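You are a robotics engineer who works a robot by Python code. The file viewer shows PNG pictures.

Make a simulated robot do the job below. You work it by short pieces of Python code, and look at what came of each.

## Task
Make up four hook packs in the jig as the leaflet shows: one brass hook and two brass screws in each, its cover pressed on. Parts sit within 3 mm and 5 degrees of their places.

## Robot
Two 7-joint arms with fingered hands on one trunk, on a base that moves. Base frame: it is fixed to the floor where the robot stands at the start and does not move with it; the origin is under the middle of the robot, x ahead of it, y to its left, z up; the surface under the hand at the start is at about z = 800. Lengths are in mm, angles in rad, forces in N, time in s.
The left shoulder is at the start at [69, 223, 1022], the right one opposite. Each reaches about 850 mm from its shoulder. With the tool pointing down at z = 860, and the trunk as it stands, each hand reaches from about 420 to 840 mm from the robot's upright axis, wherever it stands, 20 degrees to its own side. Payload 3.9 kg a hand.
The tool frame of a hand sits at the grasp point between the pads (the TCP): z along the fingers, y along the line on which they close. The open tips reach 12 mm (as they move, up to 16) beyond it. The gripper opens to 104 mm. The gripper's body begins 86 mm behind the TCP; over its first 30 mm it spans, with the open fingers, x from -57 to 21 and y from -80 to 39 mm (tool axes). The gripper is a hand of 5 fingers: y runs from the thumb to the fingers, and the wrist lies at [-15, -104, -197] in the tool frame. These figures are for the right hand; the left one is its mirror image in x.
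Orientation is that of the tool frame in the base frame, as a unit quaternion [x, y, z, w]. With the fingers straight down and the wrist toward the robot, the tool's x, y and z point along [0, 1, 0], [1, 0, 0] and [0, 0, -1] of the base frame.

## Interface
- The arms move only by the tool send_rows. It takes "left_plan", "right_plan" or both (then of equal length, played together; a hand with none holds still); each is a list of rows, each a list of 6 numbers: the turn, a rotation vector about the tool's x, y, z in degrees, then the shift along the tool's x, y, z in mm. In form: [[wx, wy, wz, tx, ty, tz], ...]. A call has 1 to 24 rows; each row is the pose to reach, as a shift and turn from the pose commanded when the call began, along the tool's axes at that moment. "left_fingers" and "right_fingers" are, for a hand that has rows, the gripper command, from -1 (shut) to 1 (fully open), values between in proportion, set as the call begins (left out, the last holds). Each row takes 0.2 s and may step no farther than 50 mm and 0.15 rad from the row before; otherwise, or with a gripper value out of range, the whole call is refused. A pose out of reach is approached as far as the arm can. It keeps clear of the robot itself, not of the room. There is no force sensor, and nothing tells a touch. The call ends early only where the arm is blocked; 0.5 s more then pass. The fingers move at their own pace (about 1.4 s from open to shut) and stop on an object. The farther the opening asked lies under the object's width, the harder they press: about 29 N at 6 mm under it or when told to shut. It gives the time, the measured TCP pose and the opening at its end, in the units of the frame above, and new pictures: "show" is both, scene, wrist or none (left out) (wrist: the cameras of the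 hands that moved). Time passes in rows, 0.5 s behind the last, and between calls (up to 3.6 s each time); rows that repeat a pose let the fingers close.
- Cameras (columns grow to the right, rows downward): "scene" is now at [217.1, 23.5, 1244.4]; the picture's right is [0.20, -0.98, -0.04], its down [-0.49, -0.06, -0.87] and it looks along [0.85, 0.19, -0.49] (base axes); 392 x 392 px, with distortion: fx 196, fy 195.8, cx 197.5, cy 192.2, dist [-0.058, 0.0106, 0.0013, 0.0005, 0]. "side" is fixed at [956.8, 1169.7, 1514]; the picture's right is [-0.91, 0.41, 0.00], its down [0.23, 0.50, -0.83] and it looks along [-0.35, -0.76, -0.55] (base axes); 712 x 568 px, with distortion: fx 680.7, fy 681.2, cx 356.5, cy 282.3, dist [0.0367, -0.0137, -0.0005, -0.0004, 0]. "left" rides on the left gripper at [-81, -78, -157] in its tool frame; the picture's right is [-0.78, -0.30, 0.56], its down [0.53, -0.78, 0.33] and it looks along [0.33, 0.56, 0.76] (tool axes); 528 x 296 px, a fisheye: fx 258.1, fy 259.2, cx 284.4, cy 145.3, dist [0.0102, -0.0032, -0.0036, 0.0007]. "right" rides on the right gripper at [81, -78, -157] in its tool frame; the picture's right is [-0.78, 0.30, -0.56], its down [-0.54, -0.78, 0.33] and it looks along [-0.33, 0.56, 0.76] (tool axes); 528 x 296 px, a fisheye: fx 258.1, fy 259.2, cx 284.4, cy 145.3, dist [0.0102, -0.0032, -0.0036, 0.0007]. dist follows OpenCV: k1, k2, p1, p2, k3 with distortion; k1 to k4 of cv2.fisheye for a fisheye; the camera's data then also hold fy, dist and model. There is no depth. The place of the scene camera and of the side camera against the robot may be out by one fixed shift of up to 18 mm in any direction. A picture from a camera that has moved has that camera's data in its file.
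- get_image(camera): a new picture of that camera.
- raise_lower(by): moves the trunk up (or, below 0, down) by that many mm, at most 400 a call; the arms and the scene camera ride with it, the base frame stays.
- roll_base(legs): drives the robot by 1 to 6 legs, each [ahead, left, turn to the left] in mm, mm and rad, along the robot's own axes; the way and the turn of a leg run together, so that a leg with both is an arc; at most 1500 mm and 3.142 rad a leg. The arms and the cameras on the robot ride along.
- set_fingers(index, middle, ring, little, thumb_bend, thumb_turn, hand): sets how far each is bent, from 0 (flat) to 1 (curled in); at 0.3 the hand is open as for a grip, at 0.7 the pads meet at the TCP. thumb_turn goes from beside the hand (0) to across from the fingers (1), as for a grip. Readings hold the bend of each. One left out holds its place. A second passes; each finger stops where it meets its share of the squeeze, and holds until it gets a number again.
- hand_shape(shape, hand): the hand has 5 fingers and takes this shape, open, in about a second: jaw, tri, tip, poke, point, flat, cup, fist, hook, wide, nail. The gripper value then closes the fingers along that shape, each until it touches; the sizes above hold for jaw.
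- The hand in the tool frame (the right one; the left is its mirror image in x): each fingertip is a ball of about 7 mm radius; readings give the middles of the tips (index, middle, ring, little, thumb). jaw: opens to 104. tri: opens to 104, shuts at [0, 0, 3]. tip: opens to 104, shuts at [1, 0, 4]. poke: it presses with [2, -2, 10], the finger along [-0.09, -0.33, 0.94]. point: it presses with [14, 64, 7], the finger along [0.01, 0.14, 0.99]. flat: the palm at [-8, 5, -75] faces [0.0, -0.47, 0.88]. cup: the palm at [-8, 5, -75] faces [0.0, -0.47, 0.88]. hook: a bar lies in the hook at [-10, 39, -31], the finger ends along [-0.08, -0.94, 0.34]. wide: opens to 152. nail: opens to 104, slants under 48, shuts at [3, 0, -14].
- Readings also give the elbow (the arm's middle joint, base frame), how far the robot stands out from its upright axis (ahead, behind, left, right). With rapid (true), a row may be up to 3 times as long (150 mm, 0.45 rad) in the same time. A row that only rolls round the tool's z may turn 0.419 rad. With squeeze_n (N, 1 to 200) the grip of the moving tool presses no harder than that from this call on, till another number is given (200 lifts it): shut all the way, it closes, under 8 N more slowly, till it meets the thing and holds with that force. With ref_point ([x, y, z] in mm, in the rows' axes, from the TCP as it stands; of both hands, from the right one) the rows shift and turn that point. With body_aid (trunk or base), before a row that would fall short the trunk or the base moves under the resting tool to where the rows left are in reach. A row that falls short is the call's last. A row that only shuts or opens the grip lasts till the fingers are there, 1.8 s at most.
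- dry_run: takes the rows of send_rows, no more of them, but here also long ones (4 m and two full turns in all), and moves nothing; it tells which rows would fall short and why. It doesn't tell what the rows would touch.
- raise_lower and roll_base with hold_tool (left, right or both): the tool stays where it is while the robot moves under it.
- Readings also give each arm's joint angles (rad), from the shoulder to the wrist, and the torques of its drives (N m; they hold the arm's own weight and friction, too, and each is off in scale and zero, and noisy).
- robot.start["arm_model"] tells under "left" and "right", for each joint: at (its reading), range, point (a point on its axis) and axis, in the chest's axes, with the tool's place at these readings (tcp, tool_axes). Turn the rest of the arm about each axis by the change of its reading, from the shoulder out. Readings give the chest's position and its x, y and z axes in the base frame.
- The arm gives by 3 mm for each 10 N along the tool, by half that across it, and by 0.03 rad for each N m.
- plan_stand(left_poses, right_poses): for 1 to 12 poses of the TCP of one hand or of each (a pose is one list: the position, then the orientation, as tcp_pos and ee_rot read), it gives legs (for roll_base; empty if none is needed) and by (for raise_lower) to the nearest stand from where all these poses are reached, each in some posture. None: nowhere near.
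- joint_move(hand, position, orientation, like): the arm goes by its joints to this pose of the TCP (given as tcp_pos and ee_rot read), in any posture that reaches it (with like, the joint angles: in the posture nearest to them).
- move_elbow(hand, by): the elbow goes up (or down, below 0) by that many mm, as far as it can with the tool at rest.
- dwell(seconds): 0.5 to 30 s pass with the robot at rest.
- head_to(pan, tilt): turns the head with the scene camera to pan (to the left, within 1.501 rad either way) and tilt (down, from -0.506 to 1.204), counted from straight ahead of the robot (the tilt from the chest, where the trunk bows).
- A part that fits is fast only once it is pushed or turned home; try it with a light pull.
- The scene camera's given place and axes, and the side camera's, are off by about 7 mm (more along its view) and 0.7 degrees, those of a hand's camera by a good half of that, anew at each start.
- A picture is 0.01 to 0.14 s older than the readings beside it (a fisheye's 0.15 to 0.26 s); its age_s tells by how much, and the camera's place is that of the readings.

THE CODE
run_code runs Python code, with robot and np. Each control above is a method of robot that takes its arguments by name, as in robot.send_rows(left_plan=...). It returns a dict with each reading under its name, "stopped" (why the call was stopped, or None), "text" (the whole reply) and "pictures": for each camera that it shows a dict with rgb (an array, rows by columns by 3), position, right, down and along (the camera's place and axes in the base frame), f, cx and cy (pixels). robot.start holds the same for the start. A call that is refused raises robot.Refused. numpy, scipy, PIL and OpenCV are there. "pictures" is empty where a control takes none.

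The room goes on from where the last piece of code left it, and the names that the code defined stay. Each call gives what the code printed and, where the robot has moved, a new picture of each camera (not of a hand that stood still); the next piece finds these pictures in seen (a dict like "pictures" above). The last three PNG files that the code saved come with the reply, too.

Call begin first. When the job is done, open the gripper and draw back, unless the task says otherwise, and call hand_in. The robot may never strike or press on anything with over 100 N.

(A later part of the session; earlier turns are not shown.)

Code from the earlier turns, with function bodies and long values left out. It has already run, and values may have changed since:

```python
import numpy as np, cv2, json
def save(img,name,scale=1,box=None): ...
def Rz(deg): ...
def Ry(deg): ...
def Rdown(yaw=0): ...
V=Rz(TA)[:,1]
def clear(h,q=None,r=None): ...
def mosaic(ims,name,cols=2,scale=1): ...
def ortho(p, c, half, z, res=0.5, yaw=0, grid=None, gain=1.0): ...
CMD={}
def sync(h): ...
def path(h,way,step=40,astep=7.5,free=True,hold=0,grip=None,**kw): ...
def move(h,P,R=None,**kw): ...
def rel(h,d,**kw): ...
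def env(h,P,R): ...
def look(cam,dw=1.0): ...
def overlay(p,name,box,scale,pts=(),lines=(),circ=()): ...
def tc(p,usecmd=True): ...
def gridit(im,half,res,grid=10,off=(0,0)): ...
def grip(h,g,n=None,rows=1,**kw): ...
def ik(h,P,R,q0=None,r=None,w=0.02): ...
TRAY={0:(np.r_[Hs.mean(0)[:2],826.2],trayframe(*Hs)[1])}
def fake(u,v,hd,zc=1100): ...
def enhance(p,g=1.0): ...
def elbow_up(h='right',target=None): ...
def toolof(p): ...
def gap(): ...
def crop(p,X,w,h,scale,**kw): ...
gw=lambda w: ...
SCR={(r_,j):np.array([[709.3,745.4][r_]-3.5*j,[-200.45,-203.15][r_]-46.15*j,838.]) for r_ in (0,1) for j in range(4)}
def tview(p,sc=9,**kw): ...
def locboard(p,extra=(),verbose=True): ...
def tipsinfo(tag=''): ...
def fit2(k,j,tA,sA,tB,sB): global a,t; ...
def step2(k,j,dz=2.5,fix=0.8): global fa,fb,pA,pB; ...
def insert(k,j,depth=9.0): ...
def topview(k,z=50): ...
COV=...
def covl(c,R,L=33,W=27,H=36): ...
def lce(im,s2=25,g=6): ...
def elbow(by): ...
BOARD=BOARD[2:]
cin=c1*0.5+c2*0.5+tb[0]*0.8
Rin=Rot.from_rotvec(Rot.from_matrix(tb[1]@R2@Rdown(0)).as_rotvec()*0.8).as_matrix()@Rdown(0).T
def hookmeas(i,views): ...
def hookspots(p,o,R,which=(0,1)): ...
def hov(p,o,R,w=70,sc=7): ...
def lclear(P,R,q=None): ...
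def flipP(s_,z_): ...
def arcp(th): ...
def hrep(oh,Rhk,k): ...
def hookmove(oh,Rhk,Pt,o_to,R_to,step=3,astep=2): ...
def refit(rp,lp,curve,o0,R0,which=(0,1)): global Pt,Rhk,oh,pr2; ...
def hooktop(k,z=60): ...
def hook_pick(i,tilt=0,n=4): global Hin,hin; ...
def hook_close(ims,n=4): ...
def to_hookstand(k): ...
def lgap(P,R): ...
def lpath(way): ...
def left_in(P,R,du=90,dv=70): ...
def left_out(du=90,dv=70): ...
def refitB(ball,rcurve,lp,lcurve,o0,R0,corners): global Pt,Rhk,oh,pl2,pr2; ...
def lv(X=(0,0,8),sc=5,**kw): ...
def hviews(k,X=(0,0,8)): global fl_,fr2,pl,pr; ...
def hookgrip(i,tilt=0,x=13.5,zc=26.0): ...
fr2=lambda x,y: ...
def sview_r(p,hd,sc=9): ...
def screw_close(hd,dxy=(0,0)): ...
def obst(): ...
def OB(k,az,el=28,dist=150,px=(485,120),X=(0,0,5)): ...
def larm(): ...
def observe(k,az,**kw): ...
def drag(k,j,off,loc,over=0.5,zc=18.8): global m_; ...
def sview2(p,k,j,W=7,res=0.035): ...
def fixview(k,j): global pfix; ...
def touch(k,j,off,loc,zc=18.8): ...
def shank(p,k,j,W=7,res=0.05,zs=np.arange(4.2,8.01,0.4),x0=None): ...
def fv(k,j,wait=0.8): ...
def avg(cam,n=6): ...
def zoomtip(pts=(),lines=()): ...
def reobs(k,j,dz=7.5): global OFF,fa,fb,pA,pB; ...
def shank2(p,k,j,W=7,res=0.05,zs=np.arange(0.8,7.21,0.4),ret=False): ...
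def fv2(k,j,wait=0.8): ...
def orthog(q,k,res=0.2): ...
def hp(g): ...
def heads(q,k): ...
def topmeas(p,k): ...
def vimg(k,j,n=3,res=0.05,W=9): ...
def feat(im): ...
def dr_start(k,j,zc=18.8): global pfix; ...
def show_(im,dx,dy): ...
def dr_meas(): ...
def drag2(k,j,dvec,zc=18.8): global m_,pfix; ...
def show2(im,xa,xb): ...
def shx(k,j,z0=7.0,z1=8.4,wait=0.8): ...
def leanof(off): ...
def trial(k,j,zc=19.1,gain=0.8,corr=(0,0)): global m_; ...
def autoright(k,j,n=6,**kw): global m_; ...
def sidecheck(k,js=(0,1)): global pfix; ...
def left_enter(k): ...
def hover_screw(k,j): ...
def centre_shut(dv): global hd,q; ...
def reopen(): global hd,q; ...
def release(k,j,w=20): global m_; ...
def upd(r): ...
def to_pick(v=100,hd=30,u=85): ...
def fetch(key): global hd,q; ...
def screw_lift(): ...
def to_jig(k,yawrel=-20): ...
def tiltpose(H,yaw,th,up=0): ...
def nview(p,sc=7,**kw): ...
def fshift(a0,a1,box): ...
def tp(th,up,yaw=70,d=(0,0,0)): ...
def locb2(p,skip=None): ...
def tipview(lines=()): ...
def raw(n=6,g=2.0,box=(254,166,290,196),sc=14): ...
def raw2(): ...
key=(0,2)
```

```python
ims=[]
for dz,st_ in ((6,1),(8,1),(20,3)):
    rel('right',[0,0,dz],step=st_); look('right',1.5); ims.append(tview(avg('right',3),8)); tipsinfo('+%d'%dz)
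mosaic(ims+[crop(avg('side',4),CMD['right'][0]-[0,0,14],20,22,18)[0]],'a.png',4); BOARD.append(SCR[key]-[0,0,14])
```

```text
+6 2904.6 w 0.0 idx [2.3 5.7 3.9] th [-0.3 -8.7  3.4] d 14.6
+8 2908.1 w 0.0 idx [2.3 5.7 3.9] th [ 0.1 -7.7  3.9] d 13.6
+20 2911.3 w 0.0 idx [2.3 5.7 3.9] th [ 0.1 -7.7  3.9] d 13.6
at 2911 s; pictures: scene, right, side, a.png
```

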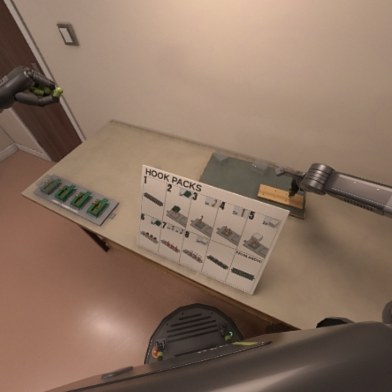

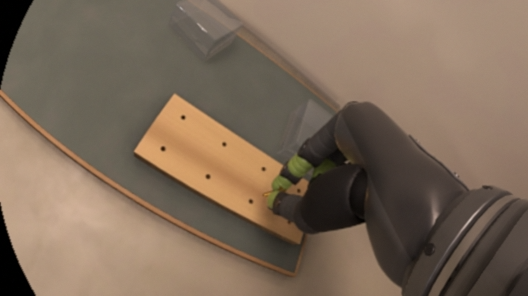

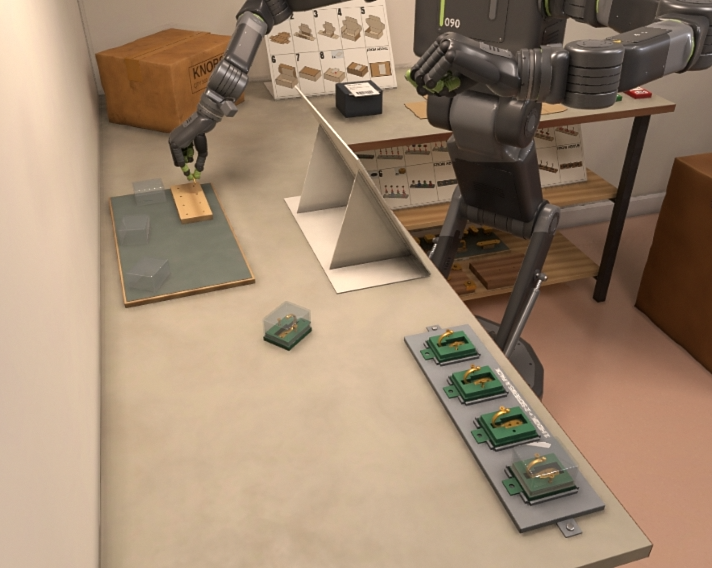

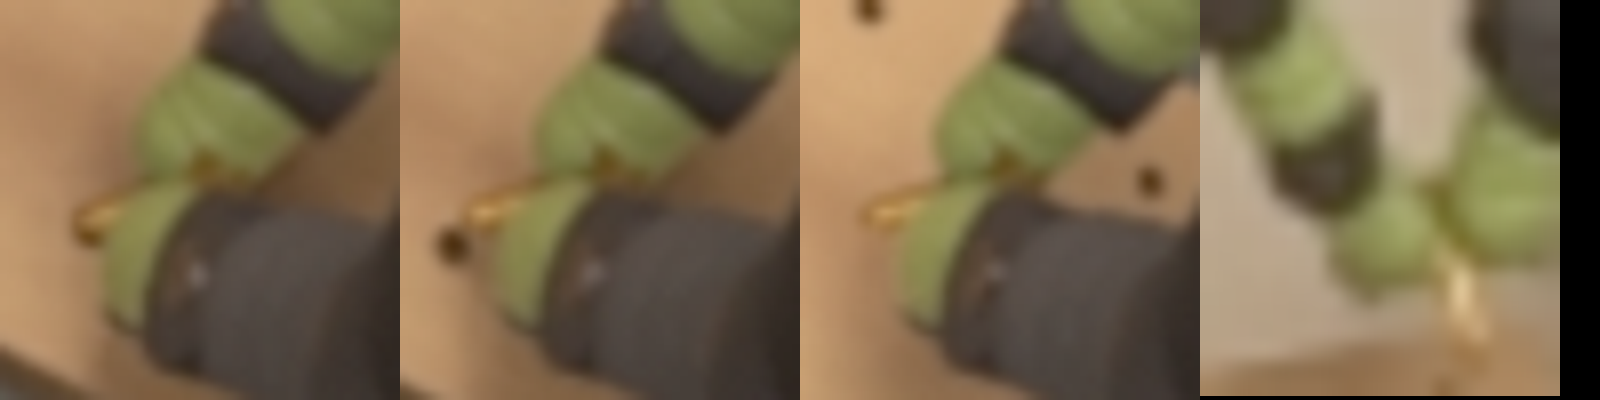

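```python
k,j=1,0; hover_screw(k,j)
```

```text
carry clear [224. 228. 219.] 1234.3
drive clearance [185. 185. 200.]
path gap 168 lclear 275 table 265
gap 167 tclear 379 lclear 274
left joints [1.107, 1.021, -1.248, 1.684, -0.414, 0.143, 1.524]
flipped to [1.679, 0.997, -2.033, 1.679, 1.23, 0.321, 0.134]
obs 118 gap 33 arm 68 tclear 130
[1.098, 0.572, -1.906, 1.536, 1.852, 0.621, -0.803]
loc left 1 [ 0.62 -0.11  0.56] [-0. -0.]
loc 1 [ 0.62 -0.11  0.56] [-0. -0.]
obs 74 gap 30 arm 67 tclear 151
loc 1 [-0.06 -0.21  1.15] [ 0. -0.]
[1.216, 0.026, -2.314, 0.545, 0.771, 1.108, 0.675]
 2944.1 w 0.0 idx [2.3 5.7 3.9] th [ 0.1 -7.7  3.9] d 13.6
at 2944 s; pictures: scene, right, left, side, a.png
```

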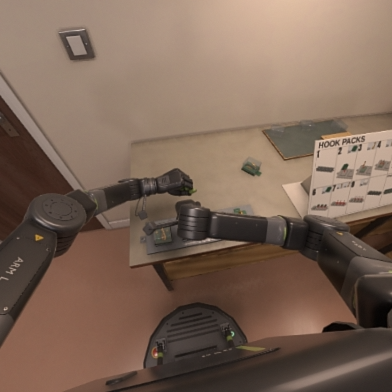

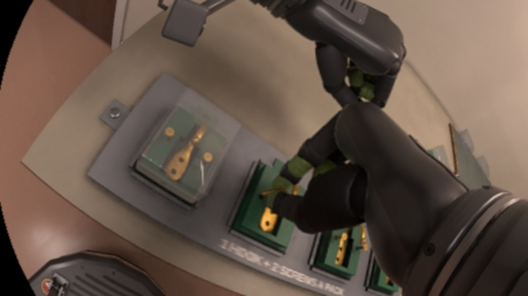

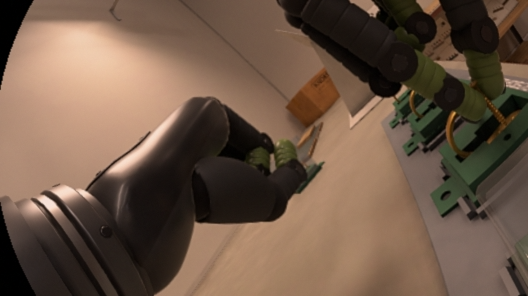

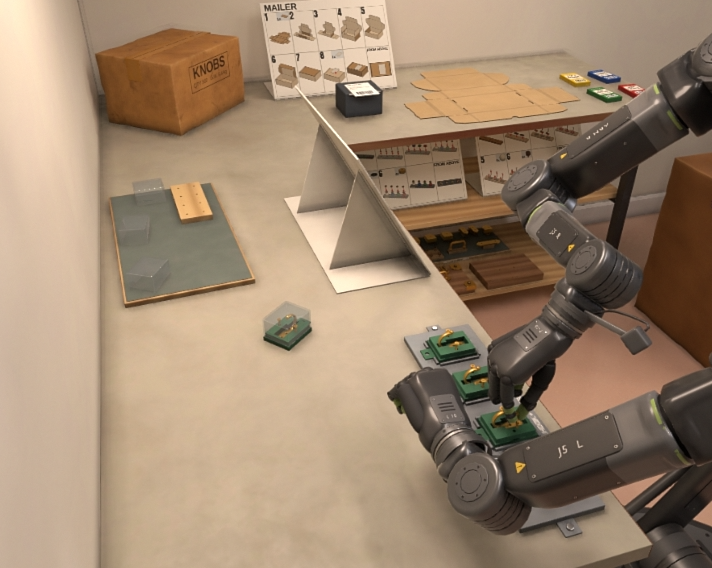

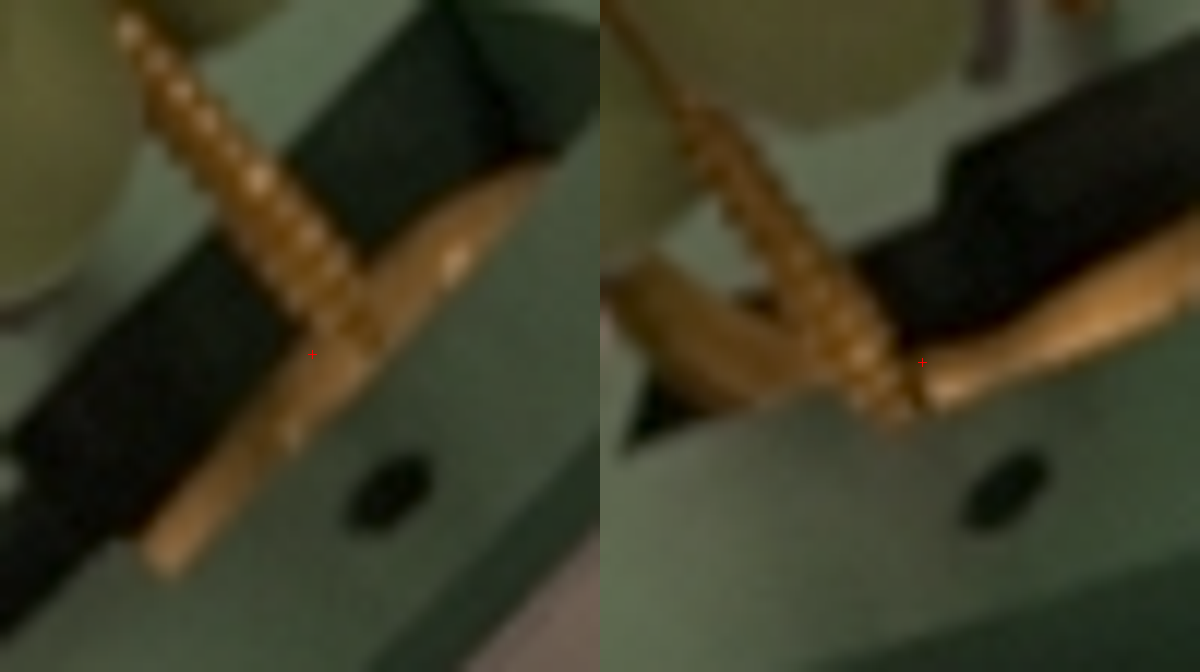

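```python
fit2(k,j,(375,358),[(178,105),(250,198),(315,283)],(902,432),[(735,180),(795,270),(855,360)]); step2(k,j,dz=3.0,fix=0.7)
```

```text
axisfit res [-0.2 -0.4  0.1  0.  -0.3  0.1  0.4 -0.1  0.   0.1] sd [0.06 0.13 0.19] [0.46 1.05]
tip-hole (u,v,z) [-0.48  5.16  8.45] tilt deg (u,v) [  3.55 -10.41]
tip in tool [ 5.83 -1.55 21.75] head [ 1.28  0.03 -2.78]
loc 1 [ 0.3  -0.37  1.13] [-0. -0.]
obs 118 gap 29 arm 67 tclear 131
loc 1 [ 0.4  -0.28  0.64] [ 0. -0.]
at 2951 s; pictures: scene, right, left, side, a.png
```

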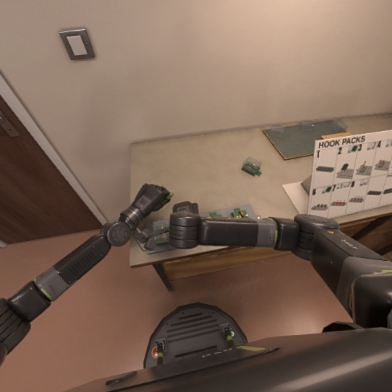

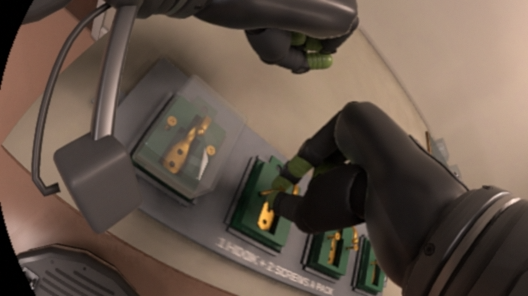

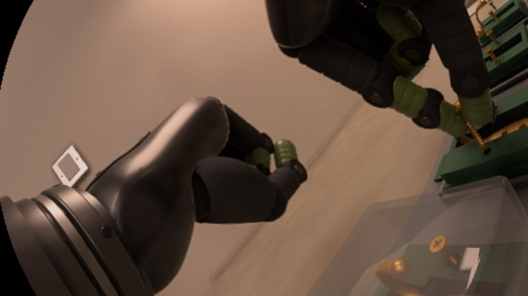

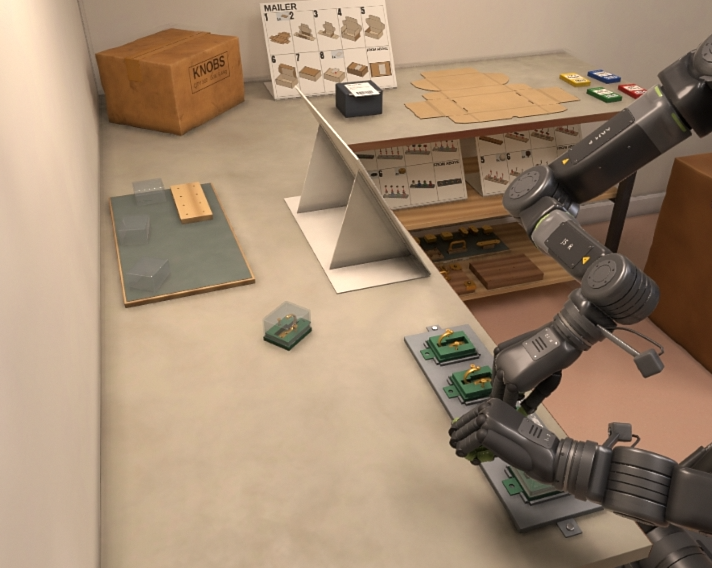

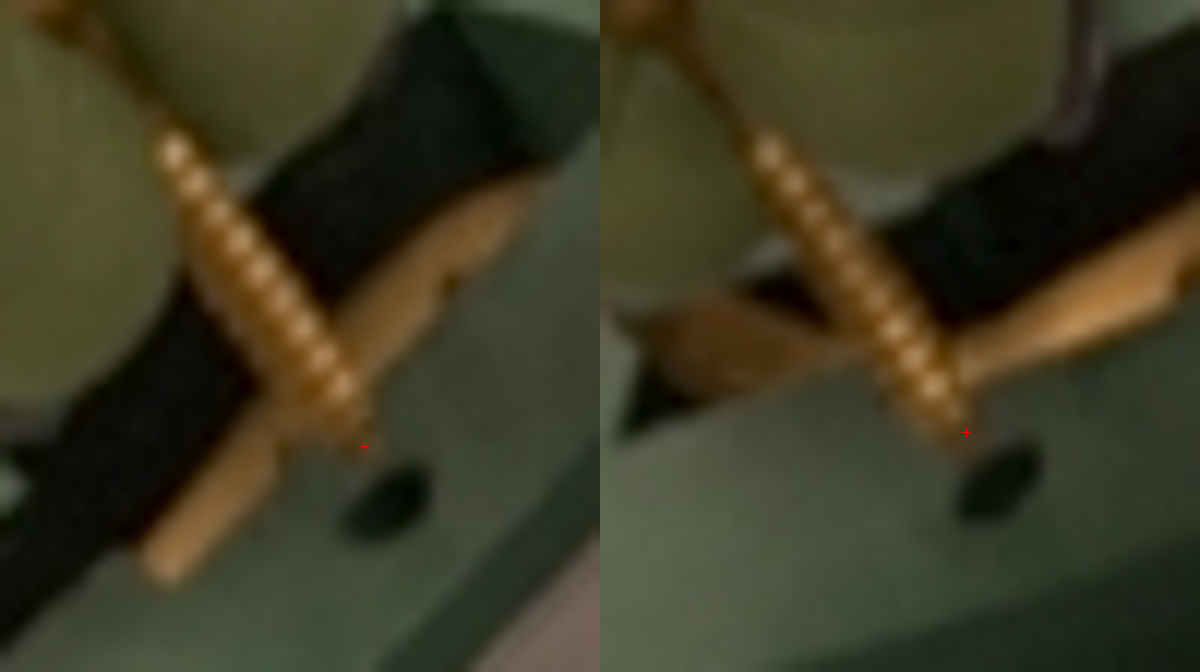

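```python
fit2(k,j,(364,454),[(215,240),(268,316),(316,386)],(966,458),[(815,232),(868,312),(920,388)])
im=insert(k,j,9.0); save(im,'a.png'); tipsinfo('')
```

```text
axisfit res [ 0.  -1.6  0.   0.  -0.2  0.2  1.6  0.1 -0.2  0.2] sd [0.07 0.14 0.21] [0.52 1.17]
tip-hole (u,v,z) [0.37 0.5  2.68] tilt deg (u,v) [ 2.21 -6.2 ]
tip in tool [ 6.44 -1.22 21.99] head [ 0.6   0.85 -2.23]
 2954.1 w 0.0 idx [2.3 5.7 3.9] th [ 0.3 -7.6  2.3] d 13.5
at 2954 s; pictures: scene, right, side, a.png
```

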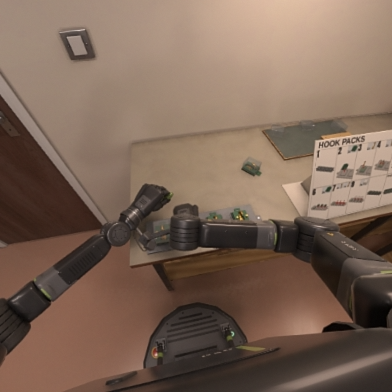

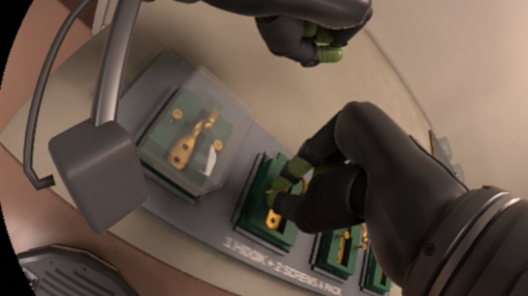

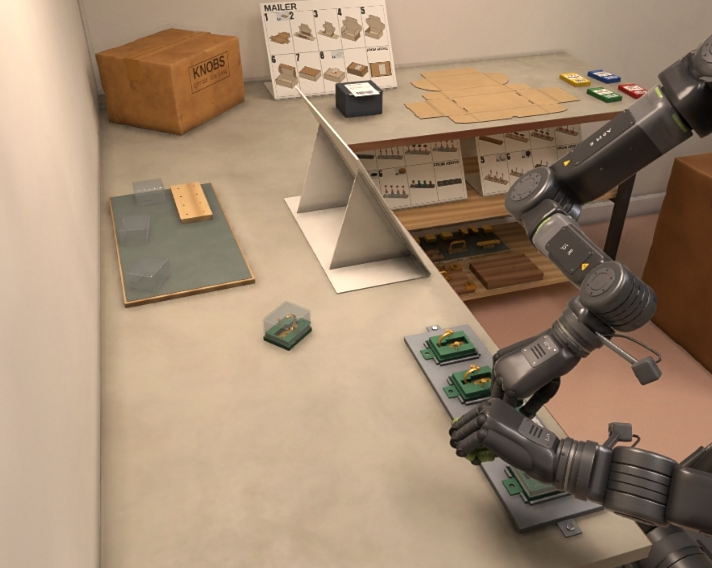

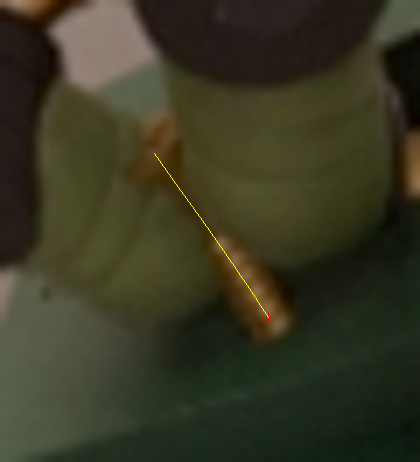

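```python
rel('right',[0,0,-1.5],step=.5); release(k,j,20); left_out(); m_=topview(k,z=56); save(m_[0],'b.png')
```

```text
cc 0.80 [1.6 0.4] heads du,dv,dia,bright [[2.22, 2.65, 8.34, 159.26], [2.54, 1.38, 8.5, 178.54]]
[248. 240. 311.] 98.84551458982168 lean [np.float64(11.4), np.float64(7.8)]
path gap 105 lclear 43 table 62
gap 139 tclear 270 lclear 170
cc 0.81 [1.8 0. ] heads du,dv,dia,bright [[2.27, 2.53, 8.37, 161.17], [2.59, 1.1, 8.48, 170.25]]
at 2965 s; pictures: scene, right, left, side, a.png, b.png
```

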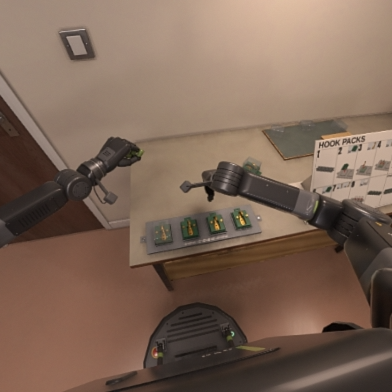

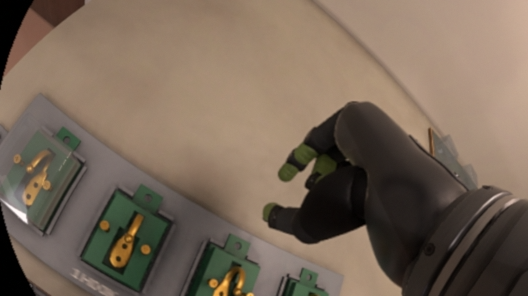

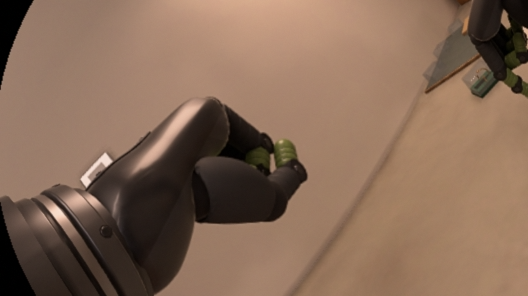

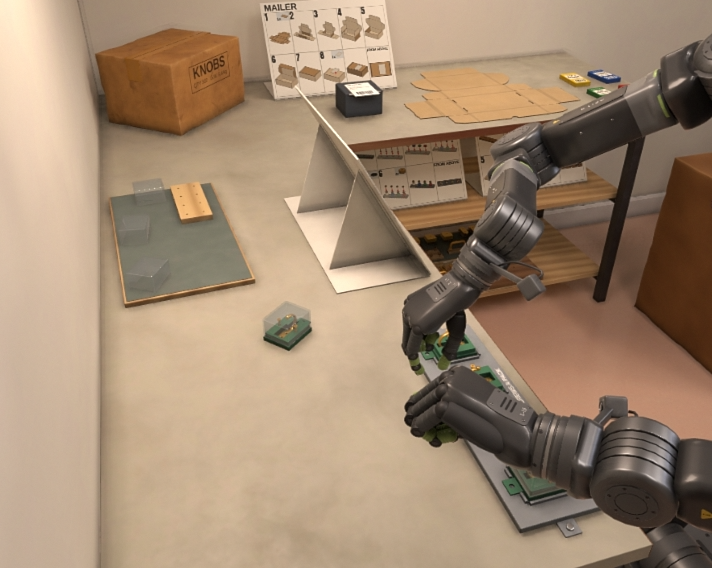

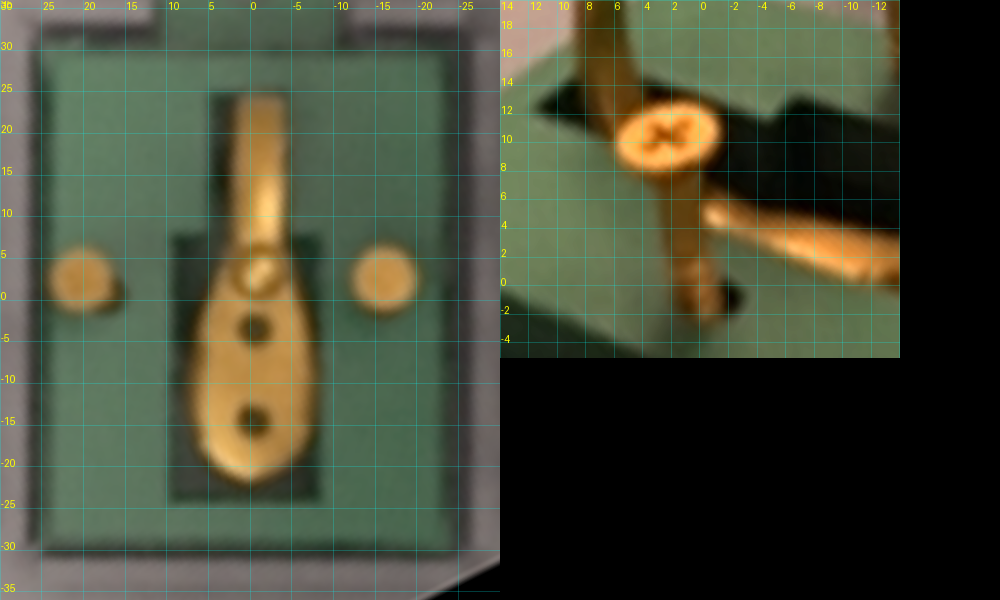

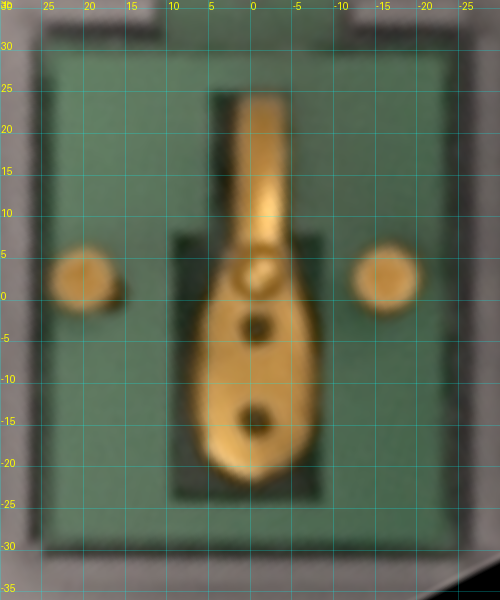

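```python
BIAS=np.array([0.7,0.35]); autoright(1,0,n=7,corr=(0.6,-0.6))
```

```text
cc 0.80 [1.2 0. ] heads du,dv,dia,bright [[0.18, 0.21, 8.38, 198.38], [2.45, 1.24, 8.47, 166.54]]
   off [1.57 2.18] drag [-1.77 -3.58] -> [-0.52 -0.14] lean 0.0
cc 0.80 [1.2 0.2] heads du,dv,dia,bright [[0.28, 0.26, 8.37, 220.75], [2.5, 1.34, 8.44, 178.84]]
upright
at 2979 s; pictures: scene, right, side, a.png
```

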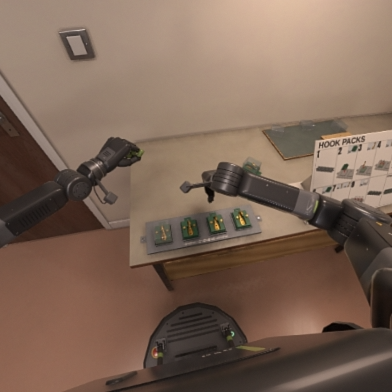

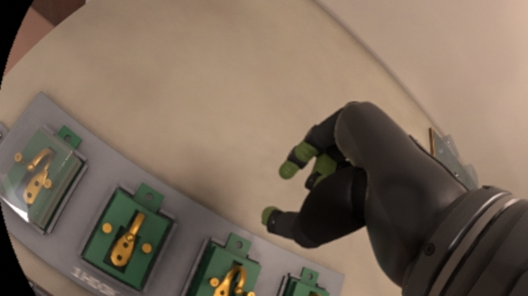

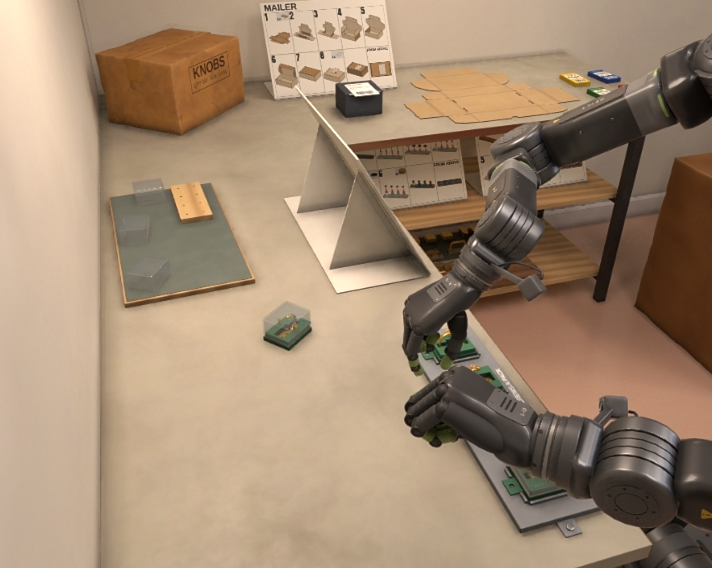

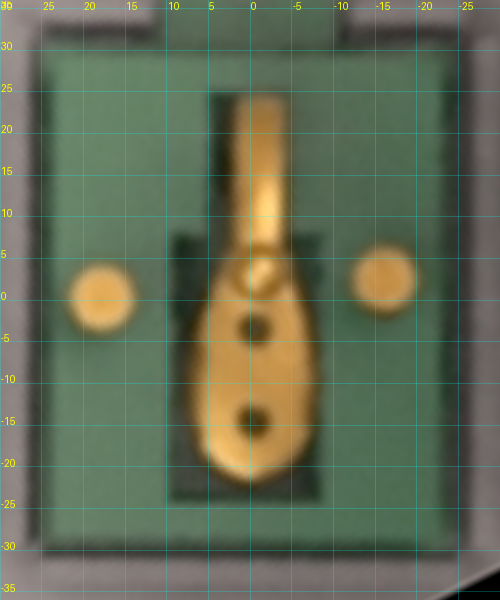

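```python
autoright(1,1,n=7,corr=(0.5,-0.6))
```

```text
cc 0.80 [1.6 0. ] heads du,dv,dia,bright [[0.39, 0.02, 8.36, 204.86], [0.8, 1.63, 8.23, 155.26]]
   off [1.8  0.99] drag [-2.1 -0.6] -> [0.1  1.28] lean 3.6
cc 0.81 [1.  0.4] heads du,dv,dia,bright [[0.22, 0.24, 8.31, 202.76], [-1.23, 0.71, 8.53, 176.2]]
   off [0.1  1.28] drag [ 0.5  -2.68] -> [-1.93  0.36] lean 6.9
cc 0.82 [1.  0.2] heads du,dv,dia,bright [[0.58, 0.25, 8.43, 205.49], [1.12, 2.14, 7.93, 133.18]]
   off [-1.93  0.36] drag [ 3.23 -0.6 ] -> [0.42 1.79] lean 6.2
cc 0.81 [1.6 1.2] heads du,dv,dia,bright [[0.6, 0.37, 8.37, 186.74], [-1.43, -0.16, 8.59, 157.8]]
   off [0.42 1.79] drag [ 0.5  -3.19] -> [-2.13 -0.51] lean 7.9
cc 0.81 [0.4 0.2] heads du,dv,dia,bright [[1.08, 0.07, 8.34, 221.34], [1.21, -0.22, 8.32, 179.6]]
   off [-2.13 -0.51] drag [ 3.43 -0.6 ] -> [ 0.51 -0.57] lean 0.1
cc 0.81 [0.6 0.2] heads du,dv,dia,bright [[1.27, 0.24, 8.36, 218.23], [1.34, -0.04, 8.26, 168.61]]
upright
at 3038 s; pictures: scene, side, a.png
```

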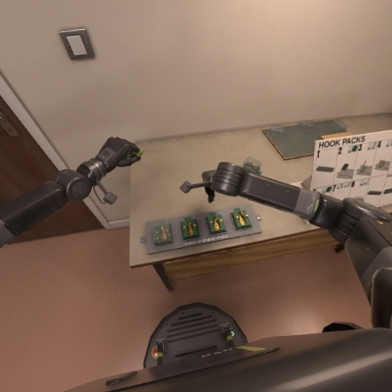

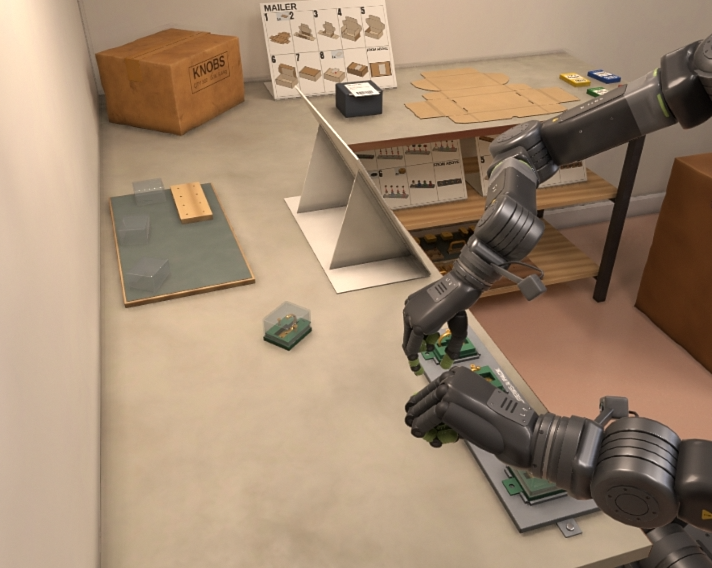

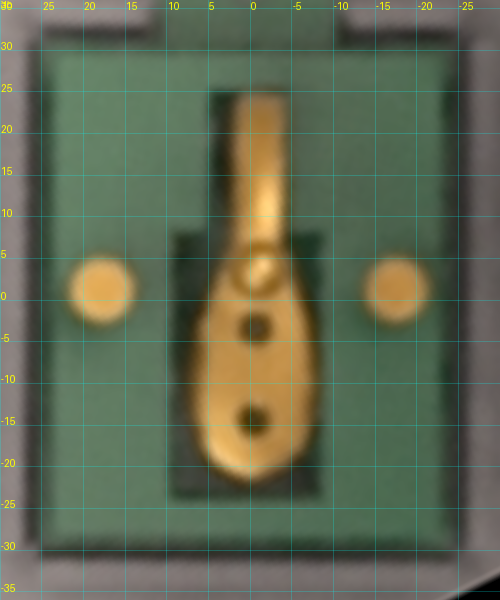

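```python
observe(1,118); sidecheck(1); observe(1,118); left_out()
P,R=CMD['left']; lpath([(P+V*100+[0,0,80],R)])
ims=[]
for kk in (0,2,3):
    m_=topview(kk,z=62); ims.append(m_[0]); print(kk,clear('right'),gap())
mosaic(ims,'b.png',3)
```

```text
obs 118 gap 98 arm 67 tclear 129
obs 74 gap 19 arm 68 tclear 148
obs 118 gap 25 arm 68 tclear 131
path gap 106 lclear 43 table 62
gap 140 tclear 270 lclear 171
path gap 150 lclear 183 table 194
gap 246 tclear 381 lclear 288
cc 0.18 [2.  2.2] heads du,dv,dia,bright [[1.19, 2.5, 7.66, 159.01], [1.34, 2.35, 7.24, 110.46]]
0 [240. 240. 403.] 153.73658136004144
cc 0.86 [-0.8  0.4] heads du,dv,dia,bright [[1.13, 0.29, 8.5, 242.67], [1.59, -0.58, 8.81, 238.73]]
2 [297. 222. 216.] 330.5054225004985
cc 0.95 [-0.6  1.6] heads du,dv,dia,bright [[1.37, -0.08, 8.58, 254.73], [1.33, -0.04, 8.83, 254.39]]
3 [352. 164. 123.] 411.8398780261178
at 3064 s; pictures: scene, right, left, side, a.png, b.png
```

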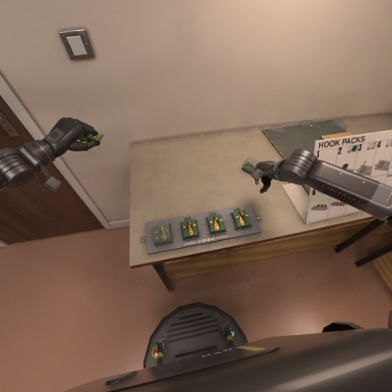

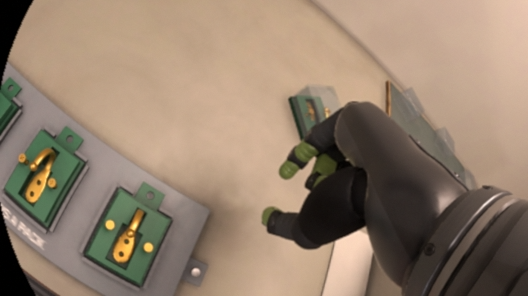

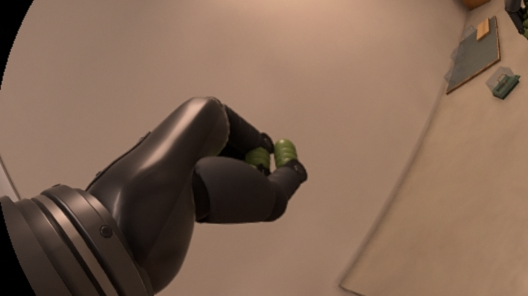

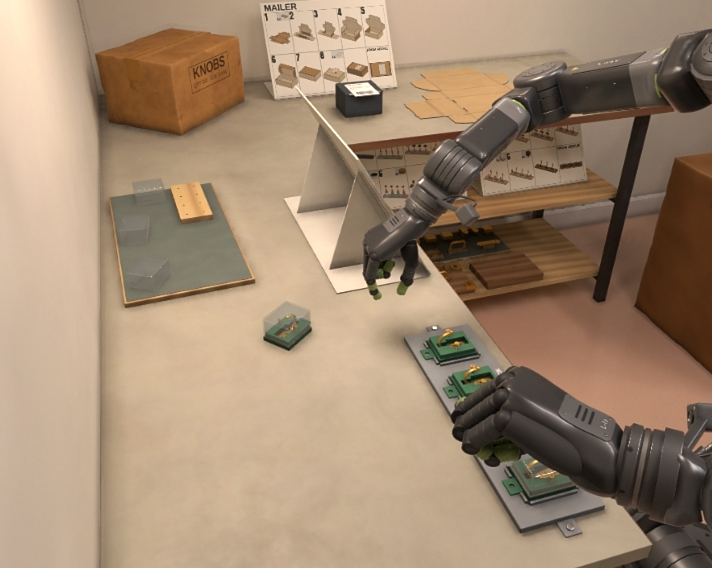

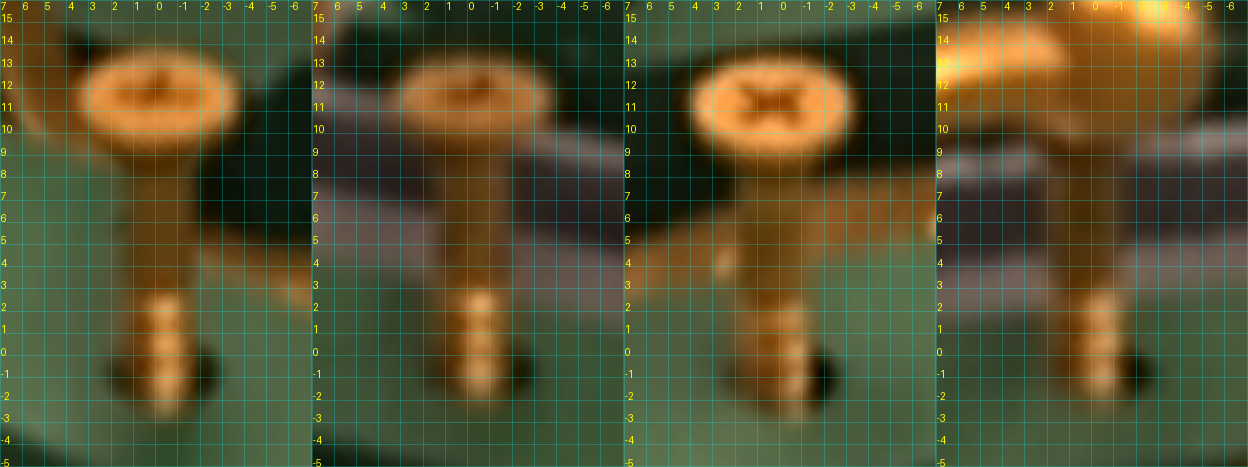

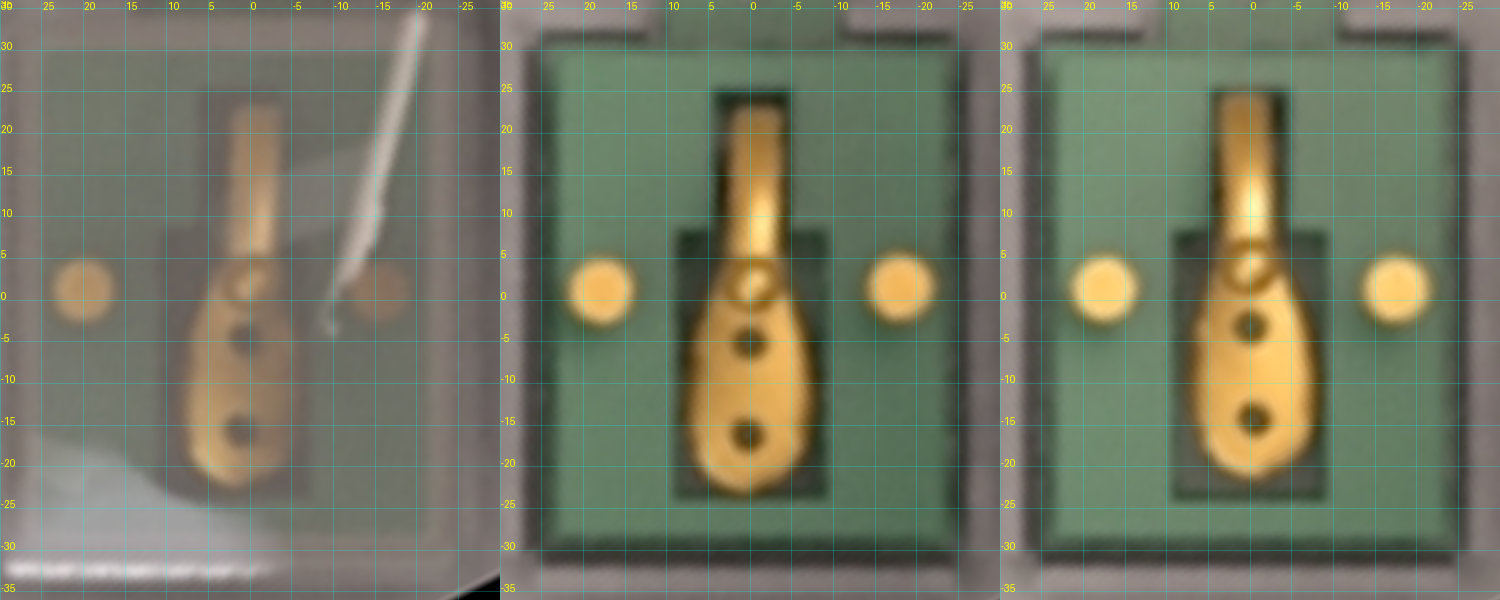

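```python
print(COV,cin,Rin,TRAY)
qr=[0.23,1.258,-0.642,1.447,0.744,-0.658,0.915]
for nm,(x_,y_,yw) in dict(C1=(866,18.5,50),C2=(860,-167,73.5),C4=(799,-338,-4)).items():
  for yaw in (yw,yw-90) if yw>0 else (yw,):
    for (u_,v_,h_,zc) in [(85,-100,35,1270),(90,-100,45,1240),(90,30,35,1270),(95,0,50,1240),(95,-100,60,1230),(90,150,40,1270)]:
        r_=fake(u_,v_,h_,zc); q0,e_=ik('right',np.array([x_,y_,837.]),Rdown(yaw),q0=qr,r=r_)
        print(nm,yaw,(u_,v_,h_,zc),round(e_,3),clear('right',q0,r_),round(q0[3],2))
```

```text
{1: (array([866. ,  18.5, 848. ]), 50.0), 2: (array([ 860., -167.,  848.]), 73.5), 3: (array([ 735.45, -143.54,  848.  ]), 7.0), 4: (array([ 796.5, -337. ,  848. ]), -4.0)} [0.6  0.52 1.83] [[ 0.    1.   -0.03]
 [ 1.    0.    0.02]
 [ 0.02 -0.03 -1.  ]] {0: (array([489.31, 708.13, 826.2 ]), np.float64(-6.898928148867455)), 1: (array([477.54, 615.35, 826.2 ]), -6.6), 2: (array([464.76, 521.91, 826.2 ]), np.float64(-6.847990195100819)), 3: (array([453.84, 429.47, 826.2 ]), np.float64(-6.99274976000901))}
C1 50 (85, -100, 35, 1270) 0.592 [ 98.  92. 254.] 0.13
C1 50 (90, -100, 45, 1240) 0.181 [ 94.  95. 304.] 0.13
C1 50 (90, 30, 35, 1270) 0.19 [102. 102. 301.] 0.13
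C1 50 (95, 0, 50, 1240) 0.001 [ 66.  85. 327.] 0.76
C1 50 (95, -100, 60, 1230) 0.001 [ 76. 108. 327.] 0.77
C1 50 (90, 150, 40, 1270) 0.003 [ 74.  74. 327.] 0.5
C1 -40 (85, -100, 35, 1270) 0.8 [104.  82. 199.] 0.13
C1 -40 (90, -100, 45, 1240) 0.402 [ 85.  83. 235.] 0.13
C1 -40 (90, 30, 35, 1270) 0.248 [ 99.  92. 247.] 0.13
C1 -40 (95, 0, 50, 1240) 0.001 [ 69.  80. 274.] 0.65
C1 -40 (95, -100, 60, 1230) 0.002 [ 82.  91. 274.] 0.4
C1 -40 (90, 150, 40, 1270) 0.001 [ 65.  66. 274.] 0.76
C2 73.5 (85, -100, 35, 1270) 0.492 [124. 124. 318.] 0.13
C2 73.5 (90, -100, 45, 1240) 0.158 [117. 125. 366.] 0.13
C2 73.5 (90, 30, 35, 1270) 0.392 [112. 112. 332.] 0.13
C2 73.5 (95, 0, 50, 1240) 0.017 [104. 123. 386.] 0.19
C2 73.5 (95, -100, 60, 1230) 0.002 [110. 142. 389.] 0.65
C2 73.5 (90, 150, 40, 1270) 0.406 [117. 118. 332.] 0.13
C2 -16.5 (85, -100, 35, 1270) 0.025 [ 97.  95. 281.] 0.15
C2 -16.5 (90, -100, 45, 1240) 0.0 [110. 115. 284.] 0.91
C2 -16.5 (90, 30, 35, 1270) 0.001 [ 68.  68. 284.] 0.78
C2 -16.5 (95, 0, 50, 1240) 0.0 [109. 125. 284.] 1.21
C2 -16.5 (95, -100, 60, 1230) 0.0 [140. 169. 284.] 1.27
C2 -16.5 (90, 150, 40, 1270) 0.0 [ 77.  77. 284.] 0.94
C4 -4 (85, -100, 35, 1270) 0.0 [244. 211. 267.] 1.08
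C4 -4 (90, -100, 45, 1240) 0.0 [249. 233. 267.] 1.35
C4 -4 (90, 30, 35, 1270) 0.001 [193. 173. 267.] 1.03
C4 -4 (95, 0, 50, 1240) 0.001 [222. 221. 267.] 1.35
C4 -4 (95, -100, 60, 1230) 0.001 [234. 245. 267.] 1.54
C4 -4 (90, 150, 40, 1270) 0.002 [126. 111. 267.] 0.79
at 3064 s; pictures: none, as the robot has not moved
```

```python
def bestq(P,R,r_):
    out=[]
    for q0 in ([0.23,1.258,-0.642,1.447,0.744,-0.658,0.915],[0.85,1.08,-0.8,1.23,1.67,-1.06,-0.77],[1.0,1.3,-1.4,1.0,2.0,-1.0,-0.7]):
        qq,e_=ik('right',P,R,q0=q0,r=r_)
        if e_<0.01: out.append((clear('right',qq,r_).min(),round(qq[3],2)))
    return max(out) if out else None
for nm,(x_,y_,yw) in dict(C1=(866,18.5,50),C2=(860,-167,73.5)).items():
  for th in (0,20):
    print(nm,th,'env',env('right',np.array([x_,y_,837.]),Rdown(yw)@Ry(-th)))
    for (u_,v_,h_,zc) in [(95,-60,50,1260),(95,-60,60,1260),(95,-60,60,1230),(95,0,60,1270),(95,60,60,1270),(95,120,55,1270),(95,200,55,1270)]:
        print('  ',(u_,v_,h_,zc),bestq(np.array([x_,y_,837.]),Rdown(yw)@Ry(-th),fake(u_,v_,h_,zc)))
```

```text
C1 0 env [231. -16.  24.]
   (95, -60, 50, 1260) (np.float64(117.0), np.float64(0.36))
   (95, -60, 60, 1260) (np.float64(143.0), np.float64(0.78))
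   (95, -60, 60, 1230) (np.float64(127.0), np.float64(0.9))
   (95, 0, 60, 1270) (np.float64(157.0), np.float64(0.89))
   (95, 60, 60, 1270) (np.float64(166.0), np.float64(0.97))
   (95, 120, 55, 1270) (np.float64(157.0), np.float64(0.93))
   (95, 200, 55, 1270) (np.float64(166.0), np.float64(0.92))
C1 20 env [203.   0.  22.]
   (95, -60, 50, 1260) (np.float64(119.0), np.float64(0.79))
   (95, -60, 60, 1260) (np.float64(131.0), np.float64(1.05))
   (95, -60, 60, 1230) (np.float64(115.0), np.float64(1.14))
   (95, 0, 60, 1270) (np.float64(144.0), np.float64(1.16))
   (95, 60, 60, 1270) (np.float64(160.0), np.float64(1.25))
   (95, 120, 55, 1270) (np.float64(157.0), np.float64(1.24))
   (95, 200, 55, 1270) (np.float64(180.0), np.float64(1.26))
C2 0 env [268. -15.  24.]
   (95, -60, 50, 1260) None
   (95, -60, 60, 1260) (np.float64(153.0), np.float64(0.5))
   (95, -60, 60, 1230) (np.float64(139.0), np.float64(0.66))
   (95, 0, 60, 1270) (np.float64(146.0), np.float64(0.35))
   (95, 60, 60, 1270) None
   (95, 120, 55, 1270) None
   (95, 200, 55, 1270) None
C2 20 env [231.   1.  22.]
   (95, -60, 50, 1260) (np.float64(173.0), np.float64(0.92))
   (95, -60, 60, 1260) (np.float64(191.0), np.float64(1.08))
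   (95, -60, 60, 1230) (np.float64(177.0), np.float64(1.17))
   (95, 0, 60, 1270) (np.float64(189.0), np.float64(1.03))
   (95, 60, 60, 1270) (np.float64(191.0), np.float64(0.96))
   (95, 120, 55, 1270) (np.float64(170.0), np.float64(0.8))
   (95, 200, 55, 1270) (np.float64(147.0), np.float64(0.48))
at 3064 s; pictures: none, as the robot has not moved
```

```python
to_pick(0,hd=35,u=85); upd(robot.hand_shape(shape='tri',hand='right')); sync('right'); grip('right',gw(80),n=8)
def covlook(c_,yaw,R=None,h=62,back=(0,0,0)):
    R=Rdown(yaw) if R is None else R
    P=np.array([c_[0],c_[1],848.+h])+np.array(back); move('right',P,R,step=30); look('right',0.7); q=tc(avg('right',4)); print(clear('right'),env('right',P,R)); return q
def covshow(q,c_,yaw,name='a.png'):
    c3=np.array([c_[0],c_[1],848.]); ims=[]
    for z_ in (848.,812.):
        im=ortho(q,c3,(48,42),z_,0.15,yaw); ims.append(gridit(lce(im,30,5),(48,42),0.15,5))
    mosaic(ims,name,2)
c4=np.array([799,-338,848.])
move('right',[740,-300,1080],Rdown(-4)); elbow_up()
q=covlook(c4,-4,back=(20,-30,0)); q=locboard(q); covshow(q,c4,-4)
```

```text
elbow before 1158.8
after 1228.6
drive clearance [180. 180. 174.]
[239. 230. 302.] [244. -11.  97.]
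loc 7 [ 2.62 -1.16 -2.94] sd [0.07 0.06 0.3 ] [-0.  -0.7 -0.2  0.3 -0.2  0.8  0.2 -0.6  0.7  0.2 -0.4  0.4  0.3 -0.4]
at 3088 s; pictures: scene, right, left, side, a.png
```

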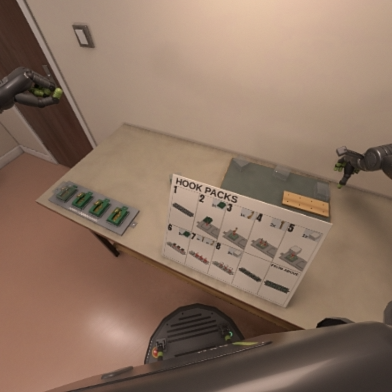

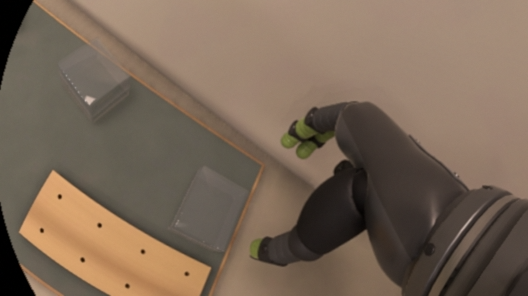

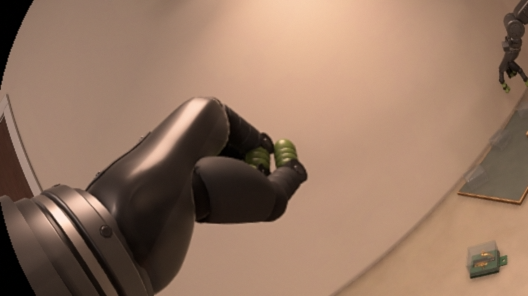

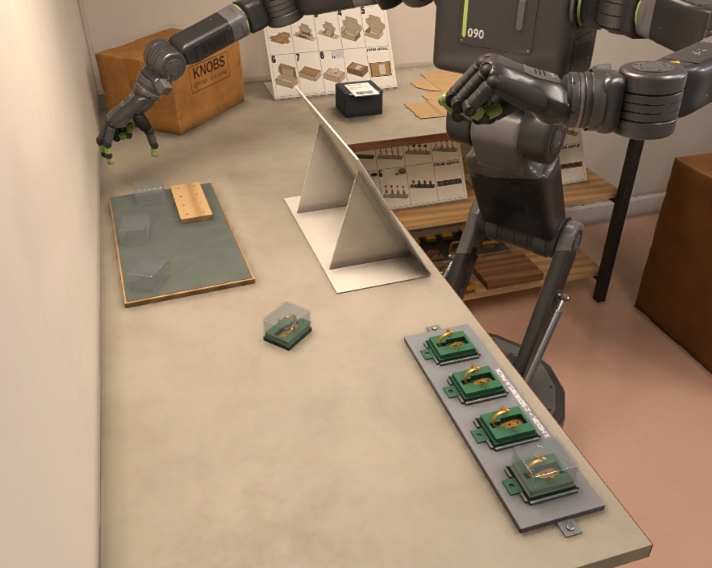

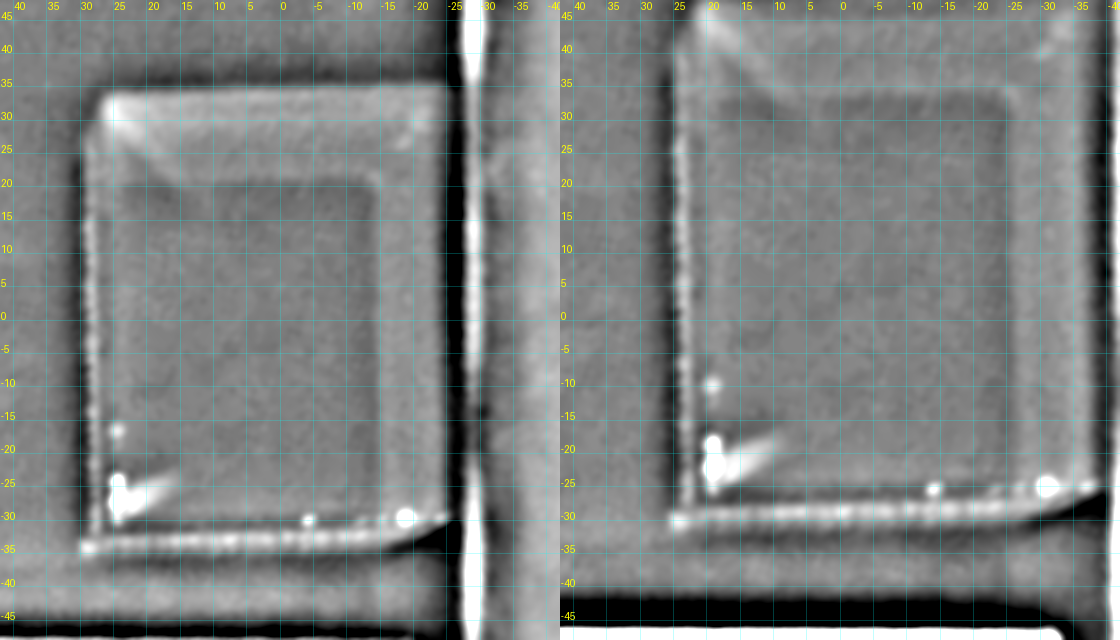

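```python
c4=c4+Rz(-4)@np.array([2.3,-0.3,0]); y4=-2.6; Rg=Rdown(y4); T=c4+[0,0,-10.5]+Rg@np.array([0.6,0,0])
path('right',[(T+[0,0,45],Rg),(T+[0,0,24],None)],step=15); q=locboard(look('right',0.7)); e=toolof(q)[0]-(T+[0,0,24]); print(e); tipsinfo('')
rel('right',np.array([0,0,-24])-e,step=4); q=locboard(avg('right',3) if look('right',0.7) else None); print(toolof(q)[0]-T)
save(overlay(enhance(q),None,(200,100,380,280),5,lines=covl(c4,Rz(y4),32.5,26)),'a.png')
```

```text
loc 7 [-0.04  0.61 -0.15] sd [0.05 0.05 0.22] [-0.6 -0.  -0.9  0.1  0.1  0.7  0.4 -0.2  0.5  0.2 -0.6 -0.5  0.6 -0.5]
[-0.45  0.23 -0.69]
 3089.7 w 78.1 idx [ 8.  47.6  3.9] th [ -0.3 -47.9   2.9] d 95.9
loc 6 [ 0.18 -0.06 -0.18] sd [0.05 0.05 0.18] [-0.3 -0.4 -0.2 -0.   0.5  0.2  0.3 -0.3  0.3  0.3 -0.7  0.3]
[-0.07  0.45  0.25]
at 3092 s; pictures: scene, right, side, a.png
```

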